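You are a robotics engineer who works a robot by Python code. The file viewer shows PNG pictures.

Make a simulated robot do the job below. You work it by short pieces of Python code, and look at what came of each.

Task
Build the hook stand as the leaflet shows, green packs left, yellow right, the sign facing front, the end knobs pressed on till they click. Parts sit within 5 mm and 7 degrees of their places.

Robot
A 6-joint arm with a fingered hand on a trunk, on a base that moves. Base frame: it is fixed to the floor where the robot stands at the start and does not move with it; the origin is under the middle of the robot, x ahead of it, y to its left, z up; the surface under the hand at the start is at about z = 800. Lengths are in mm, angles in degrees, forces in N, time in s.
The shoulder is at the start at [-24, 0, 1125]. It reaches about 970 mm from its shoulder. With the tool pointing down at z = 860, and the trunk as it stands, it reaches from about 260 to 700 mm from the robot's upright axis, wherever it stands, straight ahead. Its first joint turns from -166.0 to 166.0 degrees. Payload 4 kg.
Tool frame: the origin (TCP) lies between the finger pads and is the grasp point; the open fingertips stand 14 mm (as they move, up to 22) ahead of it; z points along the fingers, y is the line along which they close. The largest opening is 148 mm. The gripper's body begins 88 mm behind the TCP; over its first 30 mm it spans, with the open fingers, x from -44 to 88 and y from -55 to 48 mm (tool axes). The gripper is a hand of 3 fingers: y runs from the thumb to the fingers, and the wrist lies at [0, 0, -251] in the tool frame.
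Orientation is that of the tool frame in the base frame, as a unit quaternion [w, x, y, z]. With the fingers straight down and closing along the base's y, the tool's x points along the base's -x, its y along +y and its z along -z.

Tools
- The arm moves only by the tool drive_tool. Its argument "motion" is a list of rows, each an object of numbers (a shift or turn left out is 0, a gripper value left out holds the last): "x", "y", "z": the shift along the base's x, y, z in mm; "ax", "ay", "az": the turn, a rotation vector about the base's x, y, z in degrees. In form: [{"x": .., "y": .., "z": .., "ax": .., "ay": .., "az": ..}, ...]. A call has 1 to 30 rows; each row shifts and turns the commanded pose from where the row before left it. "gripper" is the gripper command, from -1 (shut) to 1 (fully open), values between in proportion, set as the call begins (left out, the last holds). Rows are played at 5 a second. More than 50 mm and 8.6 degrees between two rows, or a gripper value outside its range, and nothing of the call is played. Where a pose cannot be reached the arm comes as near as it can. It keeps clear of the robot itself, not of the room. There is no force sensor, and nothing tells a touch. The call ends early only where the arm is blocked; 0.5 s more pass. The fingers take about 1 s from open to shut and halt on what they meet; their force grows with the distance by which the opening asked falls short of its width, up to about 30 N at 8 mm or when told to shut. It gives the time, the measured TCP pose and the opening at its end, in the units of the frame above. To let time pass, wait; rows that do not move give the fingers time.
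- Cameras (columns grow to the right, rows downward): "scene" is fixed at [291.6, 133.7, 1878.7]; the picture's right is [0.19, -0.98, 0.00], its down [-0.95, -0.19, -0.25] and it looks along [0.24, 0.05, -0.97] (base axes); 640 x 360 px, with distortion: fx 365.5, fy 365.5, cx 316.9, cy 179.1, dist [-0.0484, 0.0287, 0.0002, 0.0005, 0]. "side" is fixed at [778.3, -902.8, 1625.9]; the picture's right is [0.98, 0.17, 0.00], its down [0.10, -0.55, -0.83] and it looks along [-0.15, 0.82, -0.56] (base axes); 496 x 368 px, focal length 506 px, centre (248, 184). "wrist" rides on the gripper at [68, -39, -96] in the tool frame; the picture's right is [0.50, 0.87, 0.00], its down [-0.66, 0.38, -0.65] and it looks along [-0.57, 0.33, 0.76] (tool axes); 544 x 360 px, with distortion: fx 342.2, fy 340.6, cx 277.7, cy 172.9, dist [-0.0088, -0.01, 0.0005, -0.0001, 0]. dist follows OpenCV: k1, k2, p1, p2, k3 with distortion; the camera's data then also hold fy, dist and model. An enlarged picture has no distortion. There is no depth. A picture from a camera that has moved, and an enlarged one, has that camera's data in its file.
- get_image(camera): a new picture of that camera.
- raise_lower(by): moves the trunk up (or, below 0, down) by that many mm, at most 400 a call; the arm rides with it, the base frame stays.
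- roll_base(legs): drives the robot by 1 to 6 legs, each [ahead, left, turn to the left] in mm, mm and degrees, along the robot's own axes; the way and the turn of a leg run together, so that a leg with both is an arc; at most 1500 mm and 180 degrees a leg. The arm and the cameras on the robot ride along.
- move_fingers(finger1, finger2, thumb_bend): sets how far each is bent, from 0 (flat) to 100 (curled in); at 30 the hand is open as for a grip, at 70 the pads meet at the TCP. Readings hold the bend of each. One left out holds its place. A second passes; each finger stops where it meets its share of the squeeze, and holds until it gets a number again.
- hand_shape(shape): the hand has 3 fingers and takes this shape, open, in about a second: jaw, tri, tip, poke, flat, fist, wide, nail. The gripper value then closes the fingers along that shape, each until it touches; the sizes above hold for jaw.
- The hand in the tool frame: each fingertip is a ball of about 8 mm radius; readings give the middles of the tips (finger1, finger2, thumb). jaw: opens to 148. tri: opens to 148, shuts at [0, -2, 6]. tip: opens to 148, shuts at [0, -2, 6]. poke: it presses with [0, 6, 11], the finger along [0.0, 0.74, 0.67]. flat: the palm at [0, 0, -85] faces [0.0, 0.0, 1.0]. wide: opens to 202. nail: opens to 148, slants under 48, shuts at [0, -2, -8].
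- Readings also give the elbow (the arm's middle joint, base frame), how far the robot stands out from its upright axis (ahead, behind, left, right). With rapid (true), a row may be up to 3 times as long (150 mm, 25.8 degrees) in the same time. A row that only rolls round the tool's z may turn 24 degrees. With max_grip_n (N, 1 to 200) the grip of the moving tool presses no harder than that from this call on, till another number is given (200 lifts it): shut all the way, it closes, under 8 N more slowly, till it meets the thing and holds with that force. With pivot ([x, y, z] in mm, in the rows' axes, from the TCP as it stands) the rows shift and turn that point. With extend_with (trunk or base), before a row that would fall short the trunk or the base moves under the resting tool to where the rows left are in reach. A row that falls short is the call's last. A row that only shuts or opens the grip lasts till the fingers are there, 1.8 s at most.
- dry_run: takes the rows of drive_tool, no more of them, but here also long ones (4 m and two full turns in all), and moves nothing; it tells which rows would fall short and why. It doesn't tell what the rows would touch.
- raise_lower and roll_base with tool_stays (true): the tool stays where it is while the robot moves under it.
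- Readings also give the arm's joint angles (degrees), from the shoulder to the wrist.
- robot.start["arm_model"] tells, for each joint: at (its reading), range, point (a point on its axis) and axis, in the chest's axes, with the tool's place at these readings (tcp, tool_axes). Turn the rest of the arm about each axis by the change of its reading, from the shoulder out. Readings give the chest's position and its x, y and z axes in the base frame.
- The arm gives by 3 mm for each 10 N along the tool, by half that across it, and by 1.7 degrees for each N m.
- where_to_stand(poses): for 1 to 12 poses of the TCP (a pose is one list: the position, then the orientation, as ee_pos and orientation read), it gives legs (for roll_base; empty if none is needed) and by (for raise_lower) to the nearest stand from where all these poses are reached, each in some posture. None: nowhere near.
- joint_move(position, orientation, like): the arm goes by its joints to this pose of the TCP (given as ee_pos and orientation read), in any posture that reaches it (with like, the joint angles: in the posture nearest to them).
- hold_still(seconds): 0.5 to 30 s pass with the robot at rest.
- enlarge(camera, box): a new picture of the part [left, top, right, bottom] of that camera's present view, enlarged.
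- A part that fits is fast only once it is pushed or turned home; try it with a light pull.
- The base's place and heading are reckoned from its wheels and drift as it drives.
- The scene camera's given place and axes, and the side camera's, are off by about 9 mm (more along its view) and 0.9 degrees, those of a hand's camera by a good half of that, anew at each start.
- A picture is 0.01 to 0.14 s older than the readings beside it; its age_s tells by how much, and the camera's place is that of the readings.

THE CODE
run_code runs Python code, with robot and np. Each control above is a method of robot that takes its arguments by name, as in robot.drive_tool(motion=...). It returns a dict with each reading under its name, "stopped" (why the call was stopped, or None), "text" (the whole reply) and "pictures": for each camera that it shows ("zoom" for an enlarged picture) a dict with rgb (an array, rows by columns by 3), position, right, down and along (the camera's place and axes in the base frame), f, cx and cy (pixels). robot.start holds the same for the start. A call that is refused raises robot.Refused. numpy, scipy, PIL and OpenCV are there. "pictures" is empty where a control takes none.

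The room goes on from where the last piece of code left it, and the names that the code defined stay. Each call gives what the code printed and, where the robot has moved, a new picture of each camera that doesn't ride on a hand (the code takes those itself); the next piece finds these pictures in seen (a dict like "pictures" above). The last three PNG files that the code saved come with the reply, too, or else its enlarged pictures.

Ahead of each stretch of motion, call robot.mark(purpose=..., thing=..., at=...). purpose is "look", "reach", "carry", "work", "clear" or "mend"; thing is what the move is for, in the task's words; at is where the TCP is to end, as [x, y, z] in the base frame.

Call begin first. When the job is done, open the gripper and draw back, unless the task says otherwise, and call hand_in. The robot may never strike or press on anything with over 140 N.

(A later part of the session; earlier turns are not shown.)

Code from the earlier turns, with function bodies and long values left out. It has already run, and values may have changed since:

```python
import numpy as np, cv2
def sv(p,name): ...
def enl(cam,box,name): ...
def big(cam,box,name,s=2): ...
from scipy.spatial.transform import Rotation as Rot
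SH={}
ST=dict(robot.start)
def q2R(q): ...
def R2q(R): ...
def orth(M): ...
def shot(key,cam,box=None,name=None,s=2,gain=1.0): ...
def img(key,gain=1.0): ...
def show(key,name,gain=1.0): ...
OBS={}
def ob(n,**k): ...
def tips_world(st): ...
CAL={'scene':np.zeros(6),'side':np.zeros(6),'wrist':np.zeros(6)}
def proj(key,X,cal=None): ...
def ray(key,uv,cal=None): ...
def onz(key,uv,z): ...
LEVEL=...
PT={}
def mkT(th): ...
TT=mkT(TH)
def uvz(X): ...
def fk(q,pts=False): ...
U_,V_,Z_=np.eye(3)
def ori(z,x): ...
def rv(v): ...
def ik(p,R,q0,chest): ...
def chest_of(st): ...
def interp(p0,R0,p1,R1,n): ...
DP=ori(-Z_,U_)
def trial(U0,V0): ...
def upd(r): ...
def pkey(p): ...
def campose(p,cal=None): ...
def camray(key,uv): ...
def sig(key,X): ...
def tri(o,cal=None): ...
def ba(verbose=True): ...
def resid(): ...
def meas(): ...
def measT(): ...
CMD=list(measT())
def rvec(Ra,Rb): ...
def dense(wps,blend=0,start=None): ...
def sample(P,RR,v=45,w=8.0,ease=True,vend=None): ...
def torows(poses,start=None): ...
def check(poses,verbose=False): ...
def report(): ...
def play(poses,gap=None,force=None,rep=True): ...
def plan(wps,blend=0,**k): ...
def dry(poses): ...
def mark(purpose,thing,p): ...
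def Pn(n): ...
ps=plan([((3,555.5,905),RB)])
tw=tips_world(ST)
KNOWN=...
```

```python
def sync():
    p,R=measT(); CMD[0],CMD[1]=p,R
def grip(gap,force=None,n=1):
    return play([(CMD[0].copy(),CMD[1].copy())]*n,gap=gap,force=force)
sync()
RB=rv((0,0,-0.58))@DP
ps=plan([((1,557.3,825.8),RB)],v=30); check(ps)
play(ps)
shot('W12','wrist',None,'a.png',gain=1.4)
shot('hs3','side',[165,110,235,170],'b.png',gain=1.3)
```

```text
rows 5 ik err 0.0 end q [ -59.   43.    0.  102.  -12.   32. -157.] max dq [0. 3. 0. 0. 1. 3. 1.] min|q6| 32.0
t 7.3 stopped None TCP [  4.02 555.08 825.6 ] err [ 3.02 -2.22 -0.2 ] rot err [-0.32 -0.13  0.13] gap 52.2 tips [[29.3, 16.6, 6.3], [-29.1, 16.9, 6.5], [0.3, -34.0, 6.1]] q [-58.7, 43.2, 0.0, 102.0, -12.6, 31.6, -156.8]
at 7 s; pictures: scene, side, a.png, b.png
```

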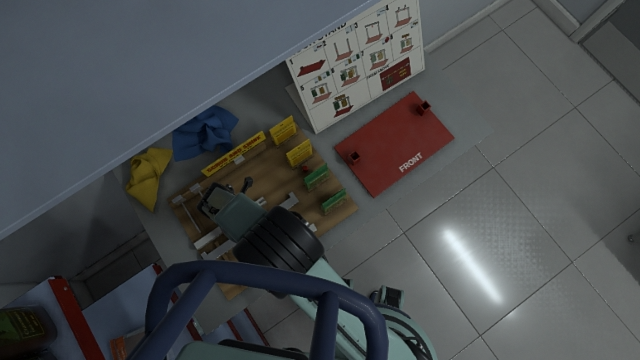

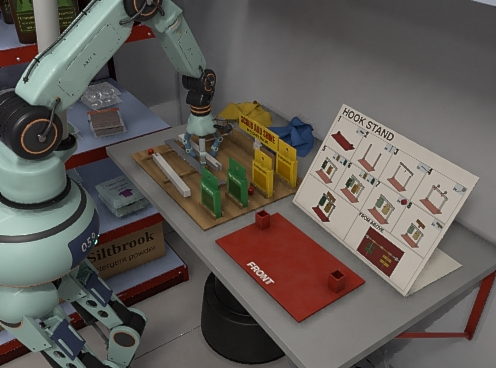

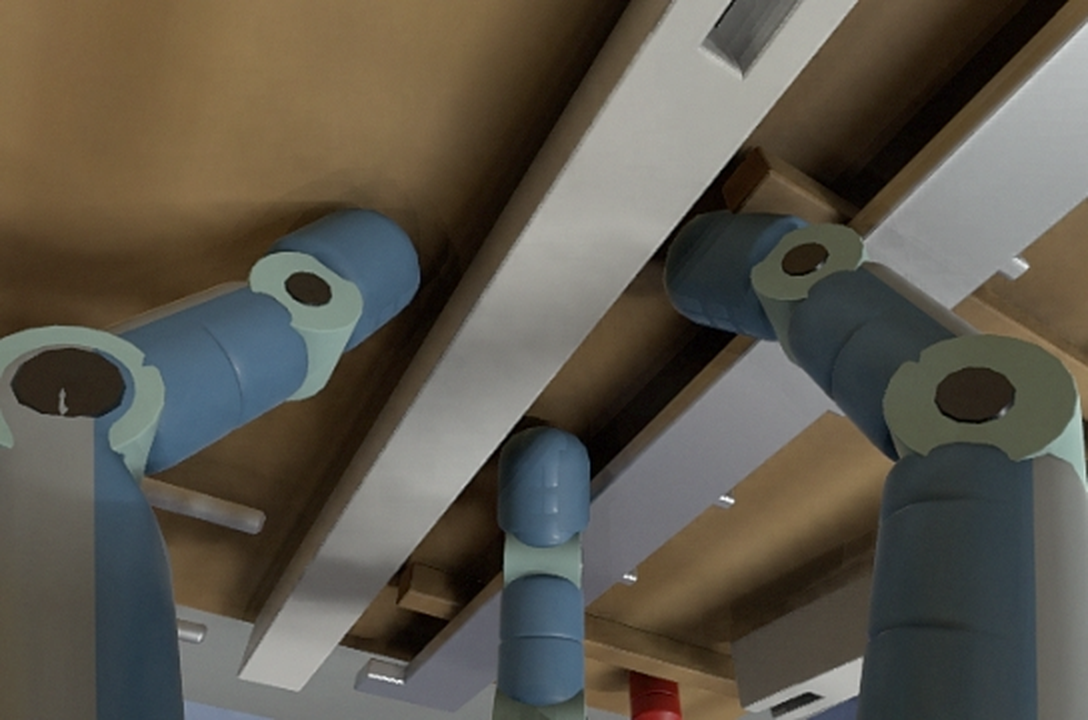

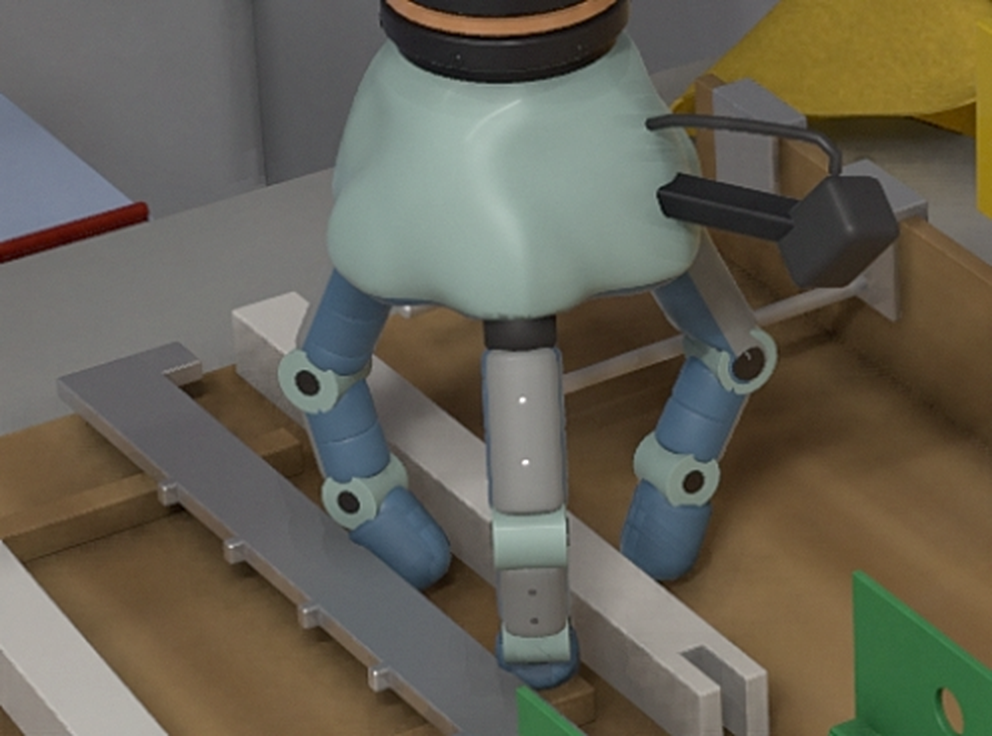

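```python
shot('W13','wrist',[80,230,260,350],'a.png',gain=1.4)
shot('W14','wrist',[320,0,540,150],'b.png',gain=1.4)
for n in ('pB_pB','pB_pF','barLB','h1tip','h2tip','stk2RB','stk2LB'): print(n,proj('W13',PT[n]))
for n in ('pB_slB','stkRB','nib5'): print(n,proj('W14',PT[n]))
print(SH['W13']['position'],meas()[0]+meas()[1]@np.array([68,-39,-96]), meas()[1].T@(SH['W13']['position']-meas()[0]))
for k in ('W1','W5','W9'):
    st=SH[k]['state']; print(q2R(st['orientation']).T@(SH[k]['position']-st['ee_pos']))
print(robot.get_image(camera='wrist').keys())
```

```text
pB_pB [242.96 638.62]
pB_pF [427.01 679.72]
barLB [589.38 674.41]
h1tip [130.56 509.22]
h2tip [301.27 164.98]
stk2RB [756.54 374.63]
stk2LB [719.71 424.46]
pB_slB [185.57  86.66]
stkRB [340.25 383.27]
nib5 [938.49 625.8 ]
[460.1 381.6 920.2] [461.91 380.49 921.53] [ 65.92 -38.55 -94.67]
[ 68.6  -39.49 -96.32]
[ 68.23 -37.42 -93.33]
[ 68.32 -38.48 -94.64]
dict_keys(['stopped', 'text', 'taken', 'pictures'])
at 7 s; pictures: a.png, b.png
```

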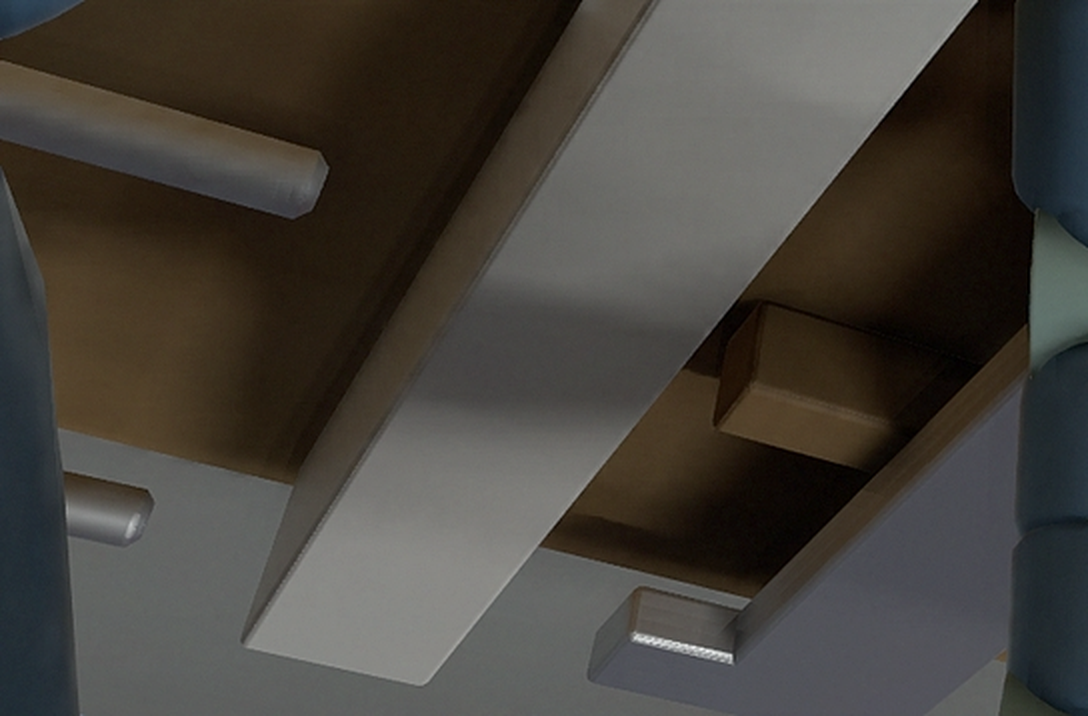

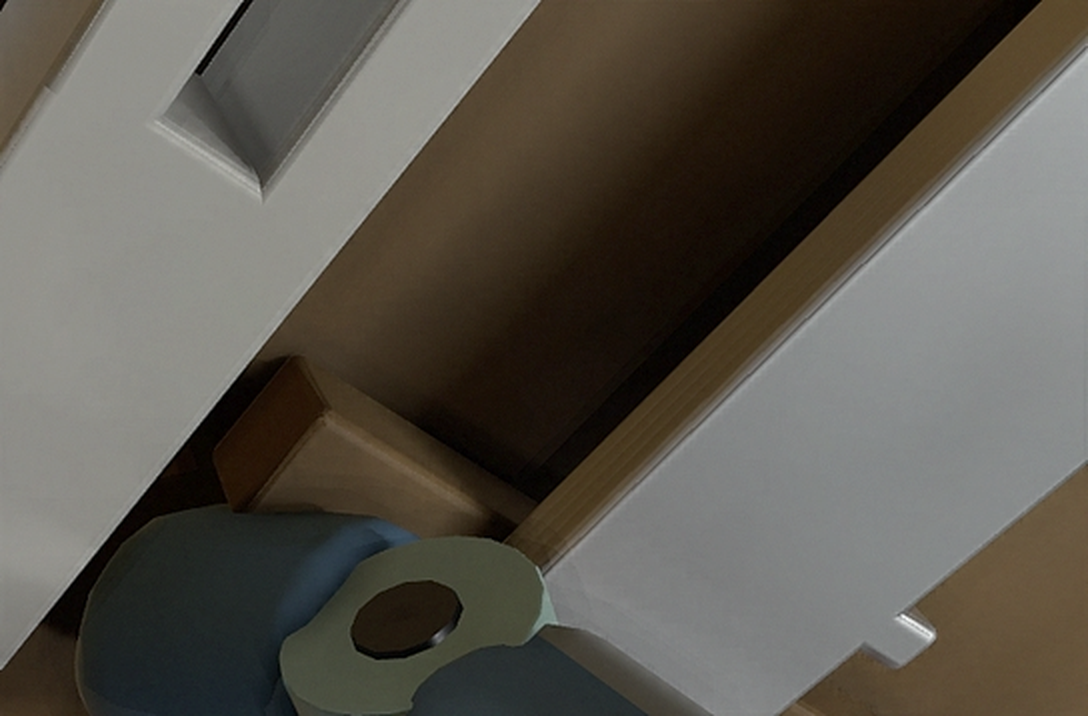

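```python
ob('pB_pB',W13=(243,643)); ob('pB_pF',W13=(427,687)); ob('barLB',W13=(587,680)); ob('stk2RB',W13=(754,384)); ob('stk2LB',W13=(717,430))
ob('pB_slB',W14=(154,122)); ob('stkRB',W14=(327,412)); ob('nib5',W14=(918,652))
PSIG=np.array([1,1,1,.15,.15,.15])
ba(); resid()
CAMT=np.array([68.,-39,-96]); CAMR=orth(np.array([[0.5,0.866,0],[-0.655,0.378,-0.654],[-0.566,0.327,0.7566]]).T)
for k in ('W1','W5','W9','W13'):
    p=SH[k]; st=p['state']; print(Rot.from_matrix(CAMR.T@q2R(st['orientation']).T@p['R']).as_rotvec(degrees=True))
def tcp_from_cam(key,fit=True):
    p=SH[key]; campose(p); R=p['R']; c=np.array(p['position'])
    if fit and pkey(p) in CAL['pose']:
        d=CAL['pose'][pkey(p)]; c=c+R@d[:3]; R=R@rv(d[3:])
    Rt=R@CAMR.T; return uvz(c-Rt@CAMT),TT.T@Rt
for k in ('W5','W9','W13'):
    print(k,'fit',tcp_from_cam(k)[0],'camraw',tcp_from_cam(k,False)[0],'ee',uvz(SH[k]['state']['ee_pos']))
cp,cR=chest_of(ST)
for q in ([-29.7, -2.2, 0.0, 122.2, -4.7, 53.4, -57.7],[-59.9, 34.5, 0.0, 101.7, -10.3, 40.6, -158.6],ST['joint angles']): print('fk',uvz(cp+cR@fk(np.array(q))[0]))
for n in ('pB_pB','pB_pF','pB_sB','pB_sF','pB_slB','stkLB'): print(n,Pn(n))
```

```text
{'scene': array([-0.34,  3.33,  6.83, -0.52, -1.39,  0.79]), 'side': array([-1.33, -1.82, 10.84,  0.13, -0.68, -0.63]), 'wrist': array([ 4.  , -8.11, -2.71, -0.18, -0.45, -0.45]), 'e0': array([ 1.52,  0.22, -0.02])} 117.30592521760889 753
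sd [2.2  2.58 3.3  0.14 0.13 0.17 3.69 1.84 5.17 0.07 0.14 0.13 0.84 0.86 1.05 0.13 0.16 0.16 1.06 1.24 0.15]
[[ 0.1  -0.23  2.07 -0.07 -0.05 -0.07]
 [ 0.39  1.15 -0.6   0.07  0.01 -0.03]
 [ 0.16 -0.96 -1.23  0.02 -0.03 -0.03]
 [-0.44 -0.18  0.14 -0.06 -0.    0.07]]
S4 f 1431.1 mean [ 0.17 -0.2 ] sd [1.41 1.41] [('sLFR', [4.0, -3.0])]
C4 f 1127.0 mean [-0.25 -0.78] sd [0.39 1.12] []
W1 f 674.2 mean [-0.11 -0.24] sd [1.02 1.38] []
W5 f 638.6 mean [ 0.14 -0.31] sd [0.96 1.09] []
sockL f 5611.0 mean [0.23 0.16] sd [0.67 0.78] []
S1 f 2507.5 mean [ 0.13 -0.3 ] sd [0.91 0.69] []
W2 f 710.2 mean [-0.06 -0.07] sd [0.87 0.32] []
hand_c f 1368.6 mean [-0.82 -0.12] sd [0. 0.] []
C2 f 1897.4 mean [-0.05 -0.04] sd [0.96 0.56] []
W10 f 1353.0 mean [-0.23 -0.15] sd [0.09 0.31] []
W9 f 1416.1 mean [0.09 0.09] sd [0.42 0.49] []
W13 f 1005.2 mean [ 0.04 -0.01] sd [0.38 0.53] []
C1 f 2092.0 mean [0.01 0.05] sd [0.72 0.95] []
W6 f 960.6 mean [-0.63 -0.12] sd [1.68 0.96] []
hand_c1 f 1374.6 mean [-0.48 -0.31] sd [0.93 0.65] []
W14 f 797.9 mean [-0.12  0.31] sd [0.57 0.32] []
C3 f 1186.6 mean [ 0.06 -0.29] sd [1.64 1.19] [('G1h', [4.0, -2.0])]
S2 f 2507.5 mean [-0.23  0.12] sd [1.17 0.98] []
W3 f 732.4 mean [ 0.36 -0.08] sd [0.75 0.96] []
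S3 f 2507.5 mean [-0.1   0.03] sd [0.58 0.6 ] []
W7 f 770.5 mean [-0.06  0.15] sd [0.34 0.87] []
w0z f 934.8 mean [ 0.11 -0.24] sd [0.25 0.36] []
W11 f 961.2 mean [ 0.1 -0.2] sd [0.17 0.74] []
[-0.06  0.03  0.11]
[-0.1   0.09  0.04]
[ 0.13 -0.   -0.1 ]
[ 0.16 -0.07 -0.08]
W5 fit [ 232.49  405.83 1067.56] camraw [ 232.78  405.37 1066.46] ee [ 234.17  404.17 1069.  ]
W9 fit [  1.49 558.34 903.54] camraw [  1.77 557.98 903.67] ee [  1.27 558.4  905.2 ]
W13 fit [  3.52 555.6  824.32] camraw [  2.1  554.91 824.04] ee [  4.02 555.08 825.6 ]
fk [ 234.57  405.37 1069.64]
fk [  1.75 557.86 904.73]
fk [  3.81 555.37 824.95]
pB_pB [-152.43  574.53  827.4 ]
pB_pF [-151.92  555.44  827.86]
pB_sB [ 84.63 571.48 828.33]
pB_sF [ 83.88 553.68 827.32]
pB_slB [ 64.74 566.08 827.43]
stkLB [ 44.57 541.5  817.7 ]
at 7 s; pictures: none, as the robot has not moved
```

```python
p=CMD[0]+np.array([-0.5,1.8,0.3])
play([(p,CMD[1]),(p,CMD[1]),(p,CMD[1]),(p,CMD[1])],gap=0)
print(ST['text'])
shot('W15','wrist',None,'a.png',gain=1.4)
shot('hs4','side',[165,110,235,170],'b.png',gain=1.3)
```

```text
t 8.5 stopped None TCP [  3.77 556.5  825.4 ] err [ 3.27 -2.6  -0.7 ] rot err [-0.21 -0.08  0.02] gap 30.1 tips [[18.5, 10.7, 5.6], [-20.1, 12.0, 6.6], [0.6, -22.7, 5.7]] q [-58.8, 43.4, 0.0, 101.6, -12.6, 31.8, -156.8]
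time: 8.5
ee_pos: [386.5, 400.4, 825.4]
orientation: [0.002, 0.927, -0.376, 0.0]
finger_gap: 30.1
shape: jaw
bend: [63.0, 62.0, 61.0]
fingertips: [[18.5, 10.7, 5.6], [-20.1, 12.0, 6.6], [0.6, -22.7, 5.7]]
joint angles: [-58.8, 43.4, 0.0, 101.6, -12.6, 31.8, -156.8]
elbow: [300.3, 203.8, 1349.9]
joints allow a turn about the tool's z of: [330.0, -10.0]
trunk travel left (down, up): [-275.0, 42.0]
robot x, y, heading: [150.7, -37.2, 0.1]
stands out: [344.0, 278.0, 497.0, 260.0]
chest position: [93.3, -37.2, 1130.0]
chest axes: [[0.9912, -0.0021, -0.1322], [0.0021, 1.0, 0.0], [0.1322, -0.0003, 0.9912]]
at 8 s; pictures: scene, side, a.png, b.png
```

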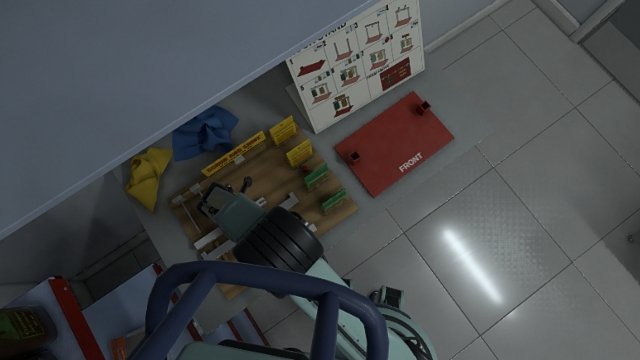

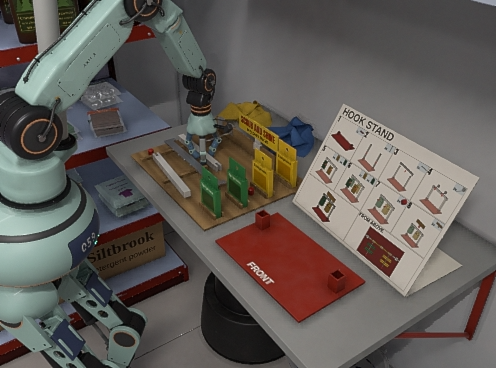

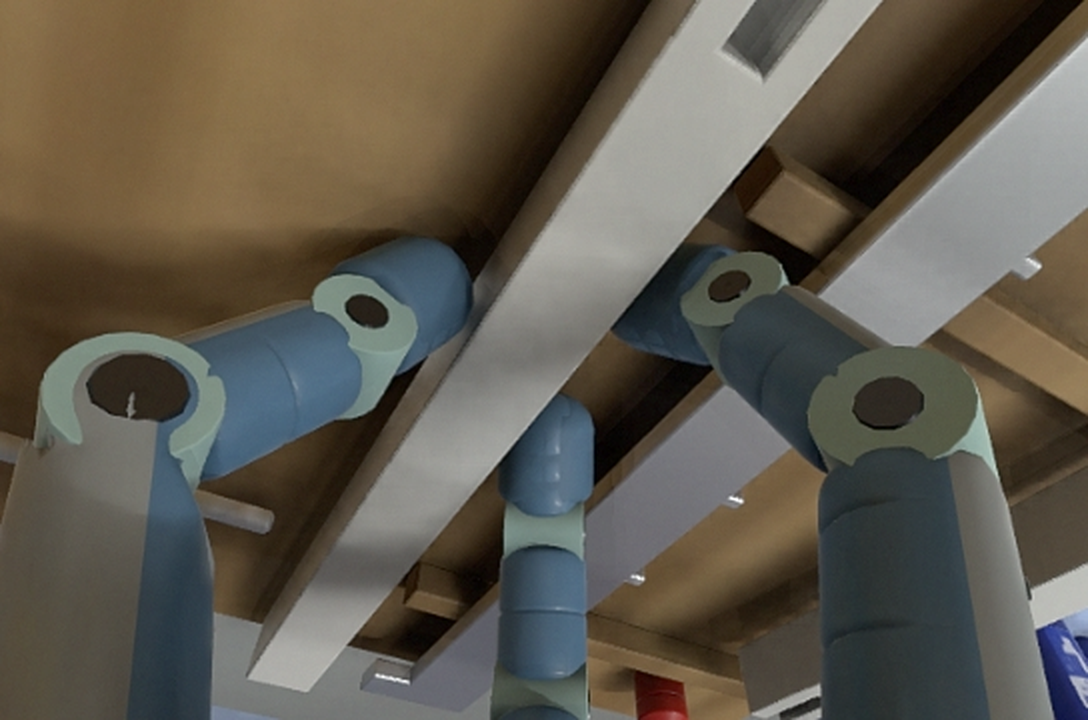

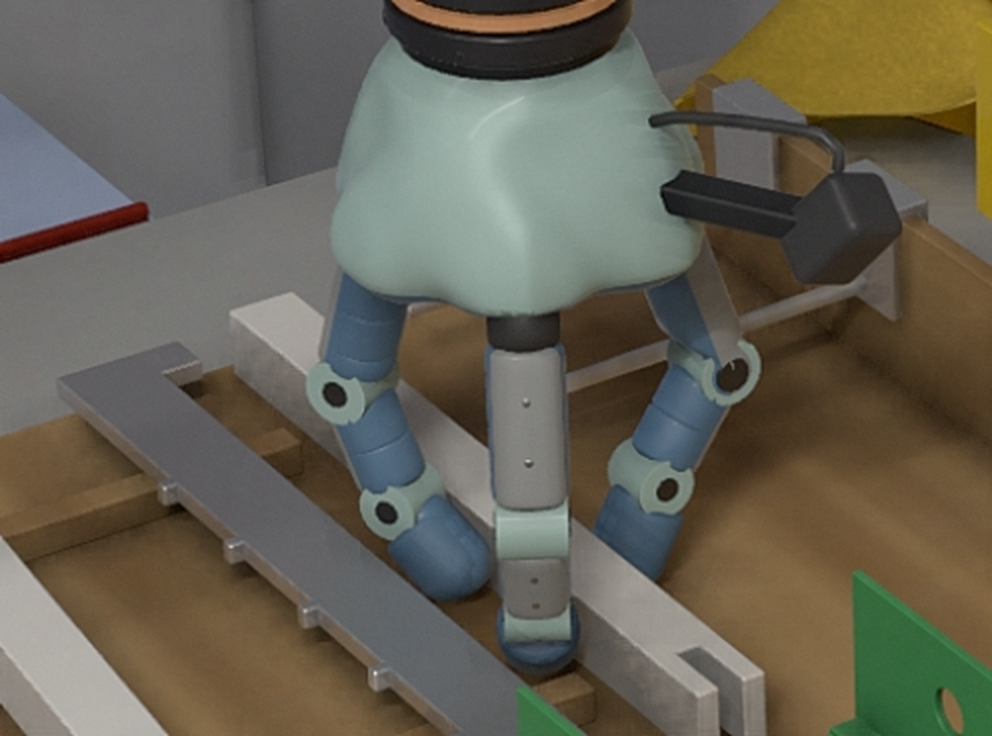

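```python
def zoomat(key,cam,Xt,half,name=None,gain=1.5):
    ref={'scene':'Cf','side':'Sf'}.get(cam)
    if ref is None:
        shot('_w','wrist',None); ref='_w'
    u,v=proj(ref,TT@np.array(Xt,float))/SH[ref]['s']; H,W=SH[ref]['rgb'].shape[:2]; hv=half*H/W
    u=np.clip(u,half,W-half); v=np.clip(v,hv,H-hv)
    return shot(key,cam,[u-half,v-hv,u+half,v+hv],name,gain=gain)
zoomat('sockR','scene',(640,511,835),16,'a.png',gain=2.0)
zoomat('sockRs','side',(640,511,832),22,'b.png',gain=1.8)
zoomat('sockLs','side',(372,508,832),20,'c.png',gain=1.8)
```

```text
at 8 s; pictures: a.png, b.png, c.png
```

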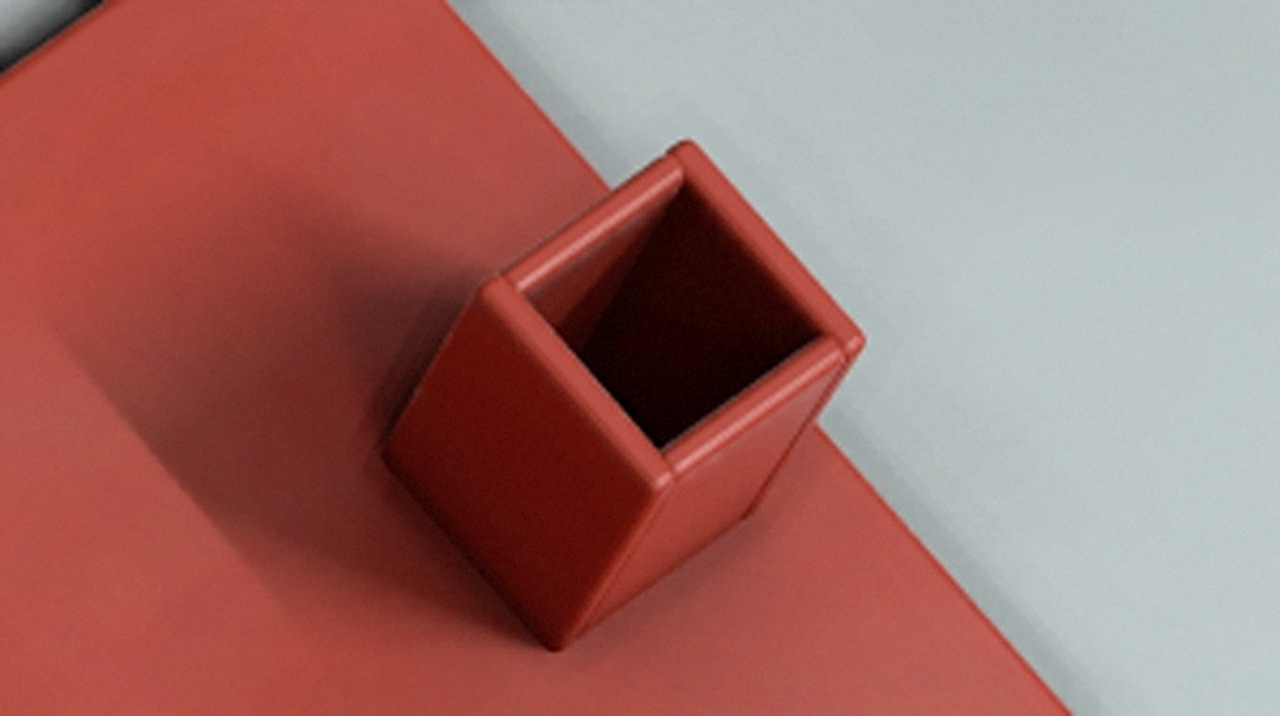

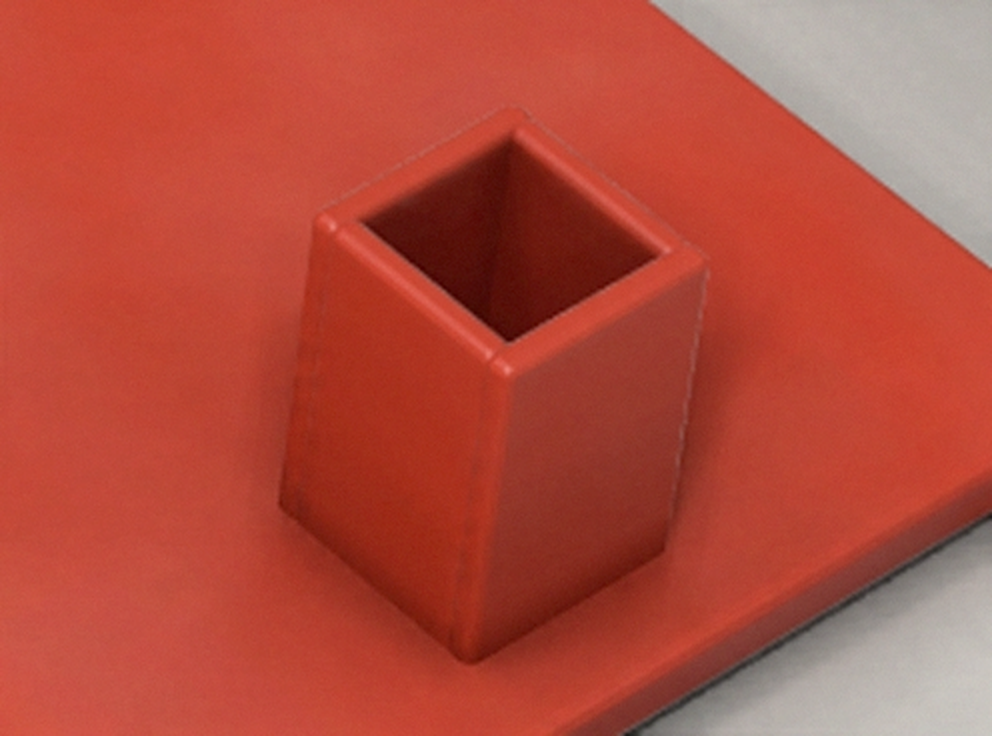

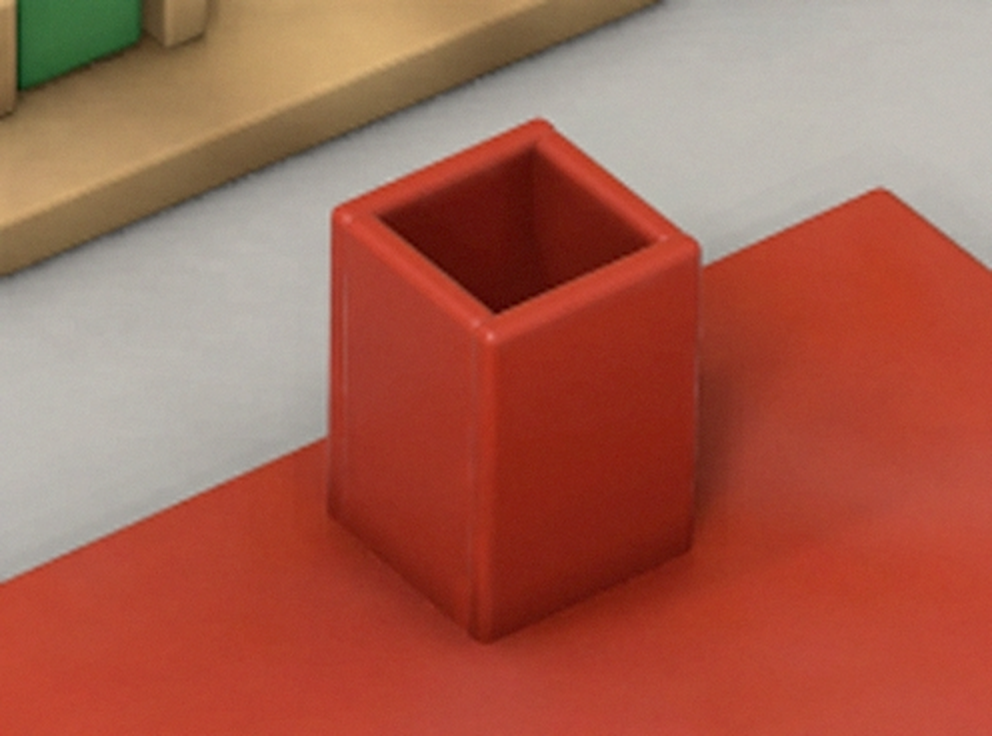

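```python
for n in ('sRFL','sRFR','sRBR','sRBL'): OBS.pop(n)
for n in ('sLFL','sLFR','sLBR','sLBL'): OBS[n].pop('S4')
ob('sLFL',sockLs=(330,211)); ob('sLFR',sockLs=(490,340)); ob('sLBR',sockLs=(701,243)); ob('sLBL',sockLs=(541,117))
ob('iRBL',sockR=(522,295),sockRs=(514,131)); ob('iRBR',sockR=(685,180),sockRs=(668,252)); ob('iRFR',sockR=(824,336),sockRs=(508,344)); ob('iRFL',sockR=(661,452),sockRs=(360,221))
ob('iLBL',sockL=(509,301),sockLs=(535,143)); ob('iLBR',sockL=(679,180),sockLs=(660,240)); ob('iLFR',sockL=(814,348),sockLs=(496,316)); ob('iLFL',sockL=(643,470),sockLs=(376,216))
ob('oRFL',sockR=(555,654),sockRs=(277,507)); ob('oLFL',sockL=(609,626),sockLs=(326,514))
LEVEL[1]=['iRBL','iRBR','iRFR','iRFL','iLBL','iLBR','iLFR','iLFL']; LEVEL[0]+=['oRFL','oLFL']
ba()
for n in LEVEL[1]+LEVEL[0]+['sLFL','sLFR','sLBR','sLBL']: print(n,Pn(n),tri(OBS[n])[1])
SR=np.mean([Pn(n) for n in LEVEL[1][:4]],0); SL=np.mean([Pn(n) for n in LEVEL[1][4:]],0); print(SL,SR,np.degrees(np.arctan2(*(SR-SL)[[1,0]])))
BOX={'table':((-255,335,700),(780,960,803)),'tray':((-155,380,803),(297,725,808)),'base':((347,380,803),(665,580,809)),
'sockL':((358,494,809),(386,522,850)),'sockR':((625,497,809),(654,526,850)),
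'G1':((204,426,808),(280,445,932)),'G2':((204,510,808),(280,529,932)),'Y1':((205,595,808),(281,614,932)),'Y2':((206,679,808),(282,698,932)),
'rail':((-150,697,808),(185,706,862)),'sign':((-10,693,860),(190,705,930)),'cab':((-900,526,1449),(1200,960,1900)),
'leaf1':((325,645,803),(760,960,870)),'leaf2':((325,680,870),(760,960,940)),'leaf3':((325,720,940),(760,960,1000)),'leaf4':((325,755,1000),(760,960,1065)),
'shelf':((-900,-300,0),(-293,600,1900)),'bar':((-153,496,817),(164,538,824)),'postA':((-78,400,815),(160,443,840))}
def boxdist(X,b):
    lo,hi=np.array(b[0]),np.array(b[1]); return np.linalg.norm(np.maximum(np.maximum(lo-X,X-hi),0),axis=-1)
def handsph(gap):
    r=8+gap/2; S=[]
    for a in (30,150,270):
        e=np.array([np.cos(np.radians(a)),np.sin(np.radians(a)),0])
        S+=[(*(e*r+[0,0,6]),9),(*(e*(r+np.interp(r,[8,34,82],[15,11,-2]))+[0,0,-10]),11),(*(e*np.interp(r,[8,34,82],[42,55,70])+[0,0,-41]),13),(*(e*np.interp(r,[8,34,82],[40,46,55])+[0,0,-64]),11),(*(e*36+[0,0,-103]),20)]
    S+=[(0,0,-115,36),(0,0,-150,42),(0,0,-190,46),(0,0,-251,68),(74,-43,-103,23)]
    return np.array(S)
def clear(poses,gap,held=None,skip=(),Q=None,lim=25):
    H=handsph(gap); out={}; ch=chest_of(ST)
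    for i,(p,R) in enumerate(poses):
        sets={'hand':(p+H[:,:3]@R.T,H[:,3])}
        if held is not None: sets['held']=(p+held[:,:3]@R.T,held[:,3])
        if Q is not None:
            P=fk(Q[i],True)[2]; e,w=uvz(ch[1]@P[2]+ch[0]),uvz(ch[1]@P[4]+ch[0]); t=np.linspace(0,1,8)[:,None]; sets['arm']=(e+(w-e)*t,np.linspace(80,55,8))
        for s,(X,r) in sets.items():
            for n,b in BOX.items():
                if n in skip: continue
                d=(boxdist(X,b)-r).min()
                if d<lim and d<out.get((s,n),(1e9,))[0]: out[(s,n)]=(round(float(d)),i)
    print('clearance (mm,row)',out)
postH=np.array([(x,-5.7,7.4,10) for x in np.linspace(-150,75,16)])
YAW=0.6
RH=rv((0,0,YAW))@ori(U_,Z_)
Rc=CMD[1].copy()
def pitchR(a,yaw=0): return rv((0,0,yaw))@rv((0,-a,0))@DP
OFF=measT()[0]-CMD[0]
tgt=np.array([SR[0]-7.4,SR[1]-5.7,SR[2]+156+22])
ps=plan([(CMD[0]+[0,0,70],Rc),((150,530,1050),pitchR(22)),((420,512,1085),pitchR(62,YAW)),(tgt+[-25,0,25]-OFF,pitchR(88,YAW)),(tgt-OFF,RH)],blend=25)
Q=check(ps); clear(ps,30,postH,Q=Q); dry(ps)
```

```text
{'scene': array([ 0.21,  1.74,  6.6 , -0.61, -1.42,  0.8 ]), 'side': array([-1.52,  0.09, 11.03,  0.19, -0.68, -0.57]), 'wrist': array([ 3.88, -8.07, -2.82, -0.17, -0.43, -0.42]), 'e0': array([ 1.62,  0.15, -0.02])} 97.72430564365338 791
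sd [1.99 2.28 3.25 0.13 0.11 0.17 3.67 1.73 5.13 0.07 0.14 0.12 0.83 0.86 1.04 0.13 0.16 0.16 1.05 1.23 0.15]
[[ 0.15 -0.31  2.02 -0.05 -0.03 -0.06]
 [ 0.28  1.05 -0.5   0.1   0.02 -0.02]
 [ 0.19 -0.88 -1.25  0.01 -0.03 -0.04]
 [-0.43 -0.1   0.07 -0.09 -0.01  0.06]]
iRBL [628.65 520.85 849.04] [0.05 0.05]
iRBR [649.42 521.12 848.89] [0.27 0.25]
iRFR [649.55 500.1  848.81] [0.02 0.02]
iRFL [629.   500.05 848.84] [0.01 0.01]
iLBL [361.17 518.84 849.06] [0.06 0.07]
iLBR [381.57 519.15 849.01] [0.12 0.13]
iLFR [381.84 498.24 848.79] [0.07 0.07]
iLFL [361.49 498.16 848.85] [0.1  0.12]
bFL [349.52 380.96 808.04] [0.55 1.48 0.17 0.23]
bFR [663.59 383.43 809.65] [0.35 0.7 ]
bBR [662.41 579.48 809.16] [0.01 0.02]
bBL [347.51 576.99 809.23] [0.32 0.68 0.42 0.22]
oRFL [625.91 496.96 809.5 ] [0.19 0.17]
oLFL [358.36 494.85 809.84] [0.09 0.1 ]
sLFL [358.41 494.91 849.28] [1.77 0.73 0.08 0.22]
sLFR [384.82 495.36 848.98] [0.63 0.48 0.06 0.03]
sLBR [384.59 522.1  849.14] [0.89 0.4  0.05 0.14]
sLBL [358.43 521.77 849.45] [0.82 0.35 0.19 0.15]
[371.52 508.6  848.93] [639.15 510.53 848.9 ] 0.4137570936282607
rows 19 ik err 0.0 end q [ -16.   47.    0.   99. -119.   78. -115.] max dq [5. 6. 0. 4. 9. 5. 5.] min|q6| 34.0
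clearance (mm,row) {('hand', 'tray'): (23, 0), ('hand', 'bar'): (10, 0), ('held', 'tray'): (21, 0), ('held', 'bar'): (20, 0), ('held', 'G2'): (13, 10), ('held', 'sockR'): (18, 18)}
every row is in reach
fingertips at the last pose, as now bent (base frame): [[802.0, -80.0, 1045.0], [801.0, -80.0, 1007.0], [825.0, -55.0, 1027.0]]
at 8 s; pictures: scene, side
```

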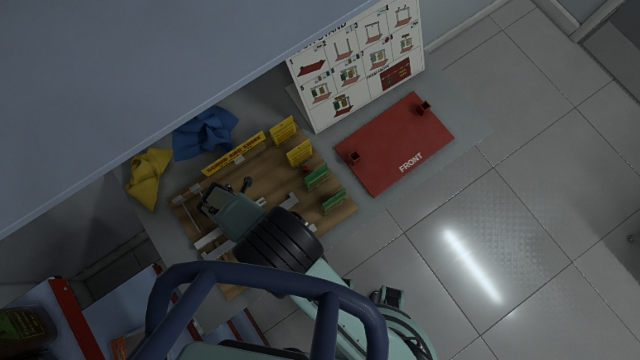

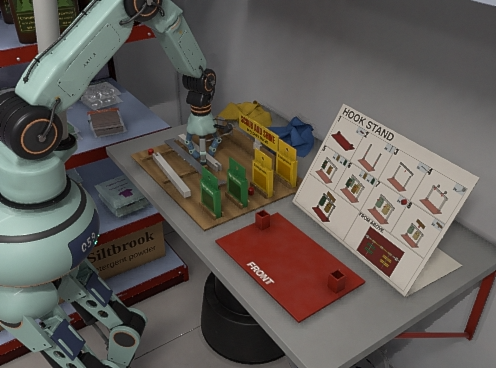

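```python
mark('carry','first post',(SR[0]-7.4,SR[1]-5.7,966))
ps=plan([(CMD[0]+[0,0,45],Rc),(CMD[0]+[25,-5,110],pitchR(3))],blend=20,vend=[0.6])
play(ps)
shot('W16','wrist',None,'a.png',gain=1.4)
```

```text
t 9.9 stopped None TCP [ 27.34 551.46 935.1 ] err [ 1.84 -2.64 -1.  ] rot err [ 0.05 -0.19 -0.19] gap 0.0 tips [[5.7, 4.3, 6.6], [-8.2, 4.8, 5.9], [-0.6, -8.6, 6.9]] q [-59.0, 30.2, 0.0, 103.2, -13.8, 44.1, -157.5]
at 10 s; pictures: scene, side, a.png
```

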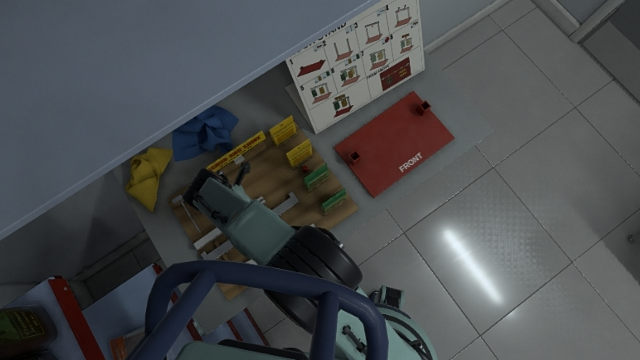

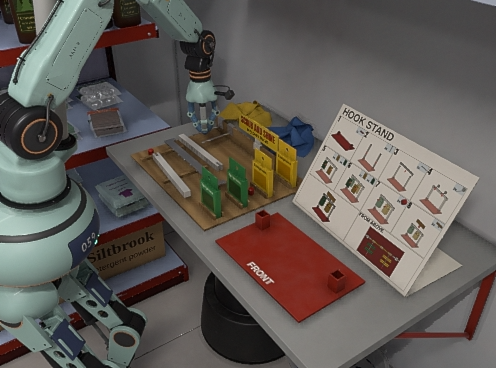

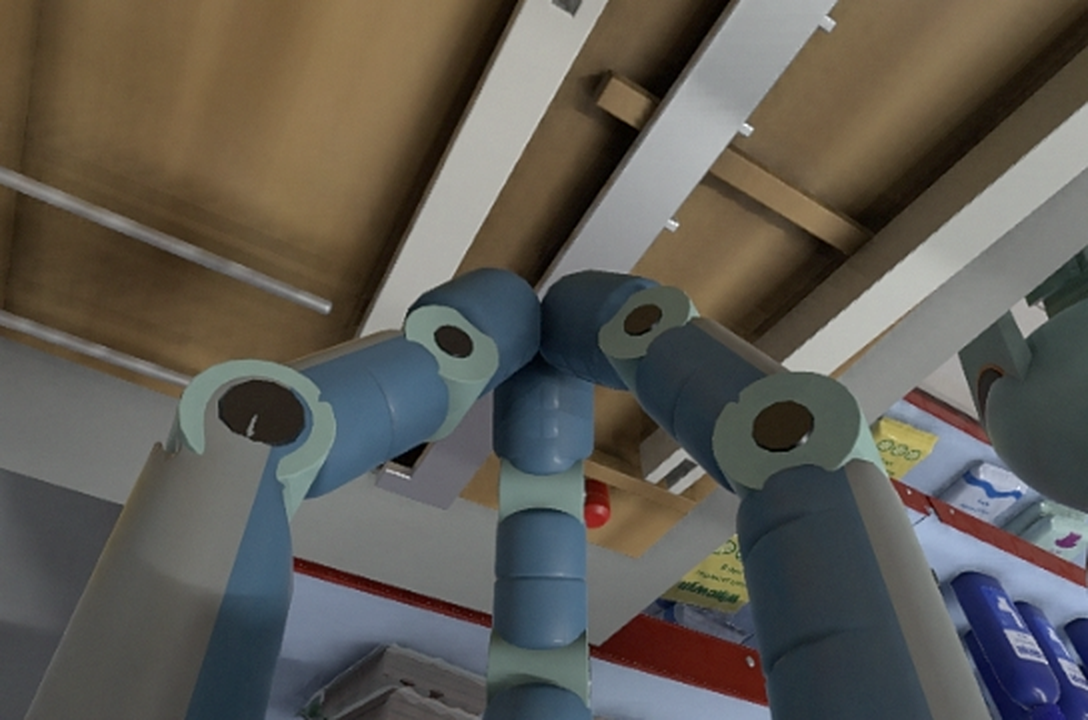

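```python
print(ST['text'])
shot('S1b','side',[125,125,225,199],'a.png',gain=1.3)
shot('W17','wrist',[150,0,400,170],'b.png',gain=1.4)
shot('W18','wrist',[200,120,340,230],'c.png',gain=1.8)
for n in ('pB_slB','stkRB','stkLB','nib5','nib4'): print(n,proj('W17',PT[n]))
```

```text
time: 9.9
ee_pos: [400.1, 380.5, 935.1]
orientation: [0.01, 0.928, -0.373, 0.026]
finger_gap: 0.0
shape: jaw
bend: [70.0, 69.0, 70.0]
fingertips: [[5.7, 4.3, 6.6], [-8.2, 4.8, 5.9], [-0.6, -8.6, 6.9]]
joint angles: [-59.0, 30.2, 0.0, 103.2, -13.8, 44.1, -157.5]
elbow: [277.6, 153.4, 1412.3]
joints allow a turn about the tool's z of: [330.0, -10.0]
trunk travel left (down, up): [-275.0, 42.0]
robot x, y, heading: [150.8, -37.2, 0.1]
stands out: [355.0, 278.0, 485.0, 260.0]
chest position: [93.4, -36.9, 1130.0]
chest axes: [[0.9912, -0.0021, -0.1323], [0.0021, 1.0, -0.0001], [0.1323, -0.0001, 0.9912]]
pB_slB [562.39  21.25]
stkRB [670.29 168.72]
stkLB [636.19 223.3 ]
nib5 [957.6  284.54]
nib4 [802.25 482.75]
at 10 s; pictures: a.png, b.png, c.png
```

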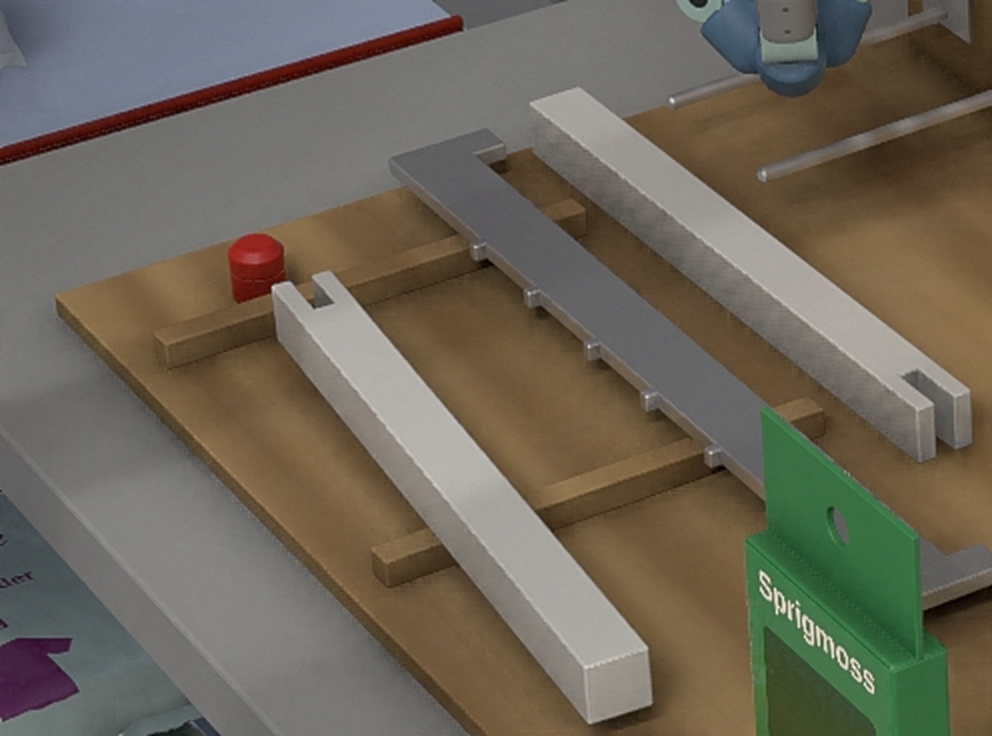

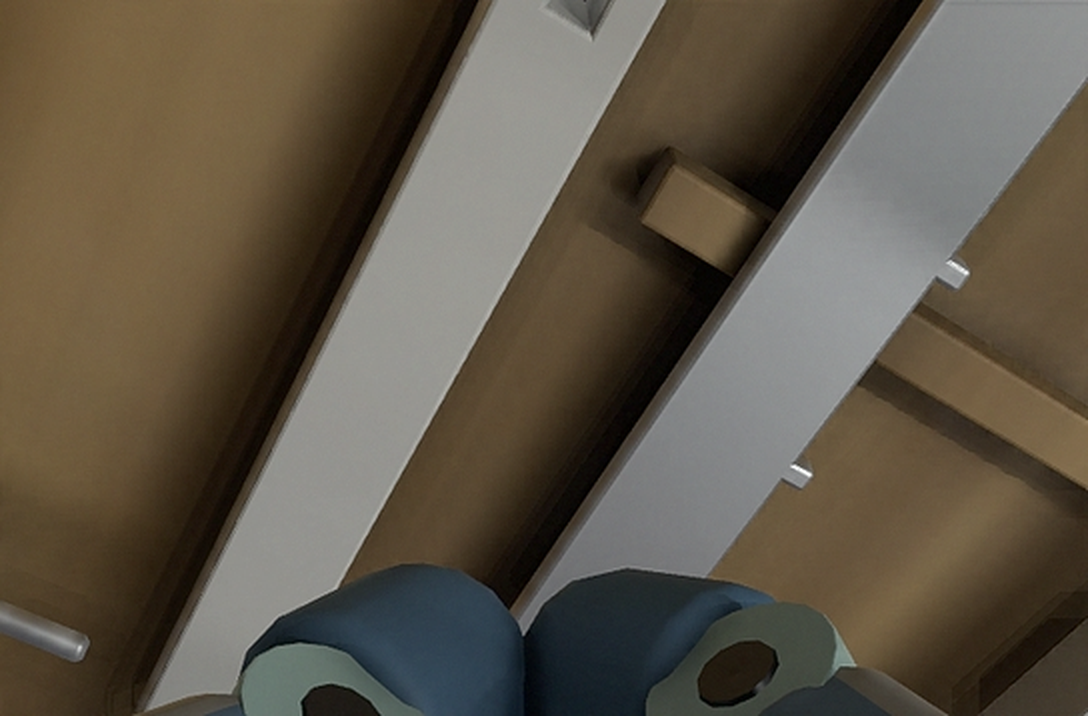

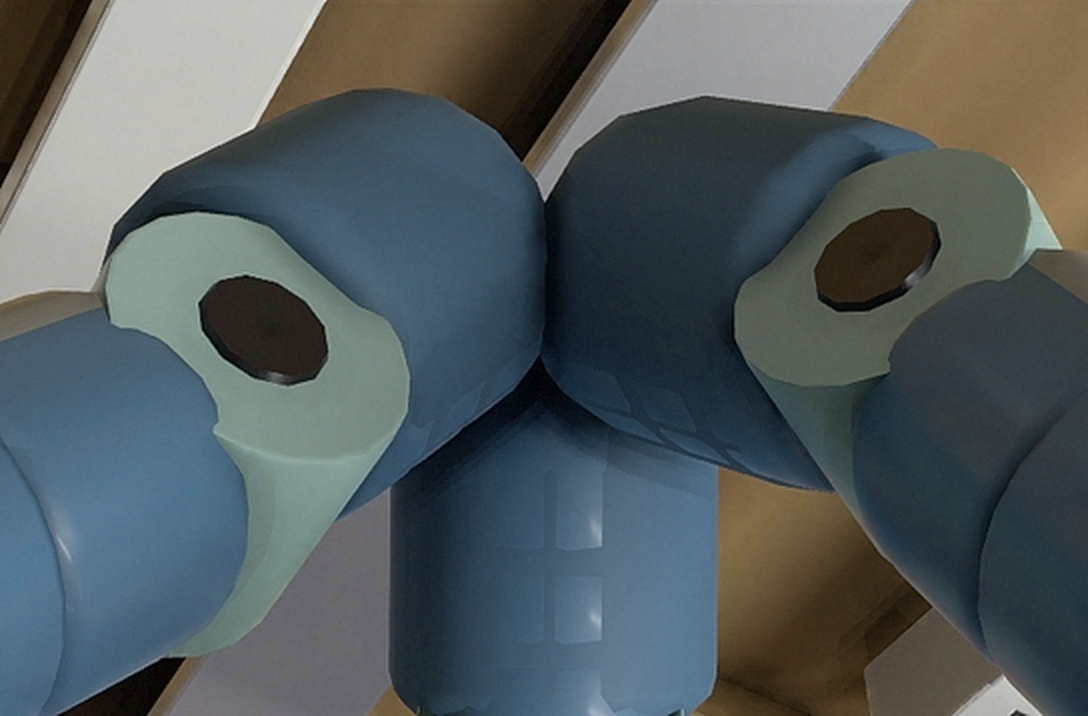

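```python
ob('stkRB',W17=(671,165)); ob('stkLB',W17=(640,221)); ob('nib5',W17=(963,282)); ob('nib4',W17=(806,481))
for n in ('pB_pB','pB_pF','pB_sB','pB_sF','pB_slB'): print(n,Pn(n))
ba()
for a,b in (((583,89),(581,87)),((532,104),(530,103)),((961,394),(969,390)),((909,412),(917,407))): print(uvz(onz('S1',a,827.5)),uvz(onz('S1b',b,827.5)))
for uv in [(493,0),(155,712),(666,0),(341,585)]: print(uvz(onz('W17',uv,827.5)))
for uv in [(273,287),(331,272),(585,666),(647,647)]: print('A',uvz(onz('S1b',uv,837.3)))
```

```text
pB_pB [-152.65  574.59  827.52]
pB_pF [-152.14  555.49  827.99]
pB_sB [ 84.54 571.42 828.31]
pB_sF [ 83.79 553.62 827.3 ]
pB_slB [ 64.65 566.05 827.41]
{'scene': array([ 0.31,  1.75,  6.61, -0.6 , -1.42,  0.8 ]), 'side': array([-1.5 ,  0.14, 10.99,  0.2 , -0.68, -0.57]), 'wrist': array([ 3.77, -8.04, -2.71, -0.17, -0.43, -0.41]), 'e0': array([ 1.66,  0.13, -0.02])} 99.02089751671329 809
sd [1.98 2.27 3.26 0.12 0.11 0.17 3.66 1.73 5.14 0.07 0.14 0.12 0.8  0.84 1.02 0.12 0.16 0.16 1.05 1.23 0.15]
[[ 0.18 -0.3   1.9  -0.05 -0.03 -0.07]
 [ 0.28  1.05 -0.61  0.09  0.02 -0.03]
 [ 0.24 -0.92 -1.52  0.02 -0.01 -0.04]
 [-0.34 -0.11 -0.18 -0.07 -0.    0.06]
 [-0.16  0.03  0.51 -0.01 -0.04  0.01]]
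[-152.46  575.02  827.5 ] [-154.08  575.17  827.5 ]
[-153.02  556.01  827.5 ] [-154.02  555.81  827.5 ]
[ 83.4  572.08 827.5 ] [ 82.87 575.31 827.5 ]
[ 83.04 553.75 827.5 ] [ 82.03 557.25 827.5 ]
[ 61.92 575.25 827.5 ]
[-70.25 573.1  827.5 ]
[ 73.   555.72 827.5 ]
[-29.45 555.22 827.5 ]
A [-78.3  424.96 837.3 ]
A [-76.24 443.75 837.3 ]
A [156.86 401.98 837.3 ]
A [158.68 420.46 837.3 ]
at 10 s; pictures: none, as the robot has not moved
```

```python
CMD[0]=CMD[0]+np.array([2.4,-2.5,-0.6])
RB=rv((0,0,0.2))@DP
mark('mend','first post',(-22,558.9,824.6))
ps=plan([((-22,558.9,872),RB),((-22,558.9,824.6),RB)],blend=20,v=35); check(ps)
play(ps,gap=52)
shot('W19','wrist',None,'a.png',gain=1.4)
```

```text
rows 6 ik err 0.0 end q [ -61.   44.    0.  100.  -12.   33. -155.] max dq [1. 3. 0. 1. 1. 3. 1.] min|q6| 33.0
t 11.6 stopped None TCP [-23.31 559.99 822.7 ] err [-1.31  1.09 -1.9 ] rot err [ 0.04 -0.11  0.12] gap 51.6 tips [[29.3, 16.4, 6.4], [-28.5, 16.3, 6.3], [0.9, -33.7, 6.2]] q [-61.5, 44.6, 0.0, 99.7, -12.6, 32.8, -155.0]
at 12 s; pictures: scene, side, a.png
```

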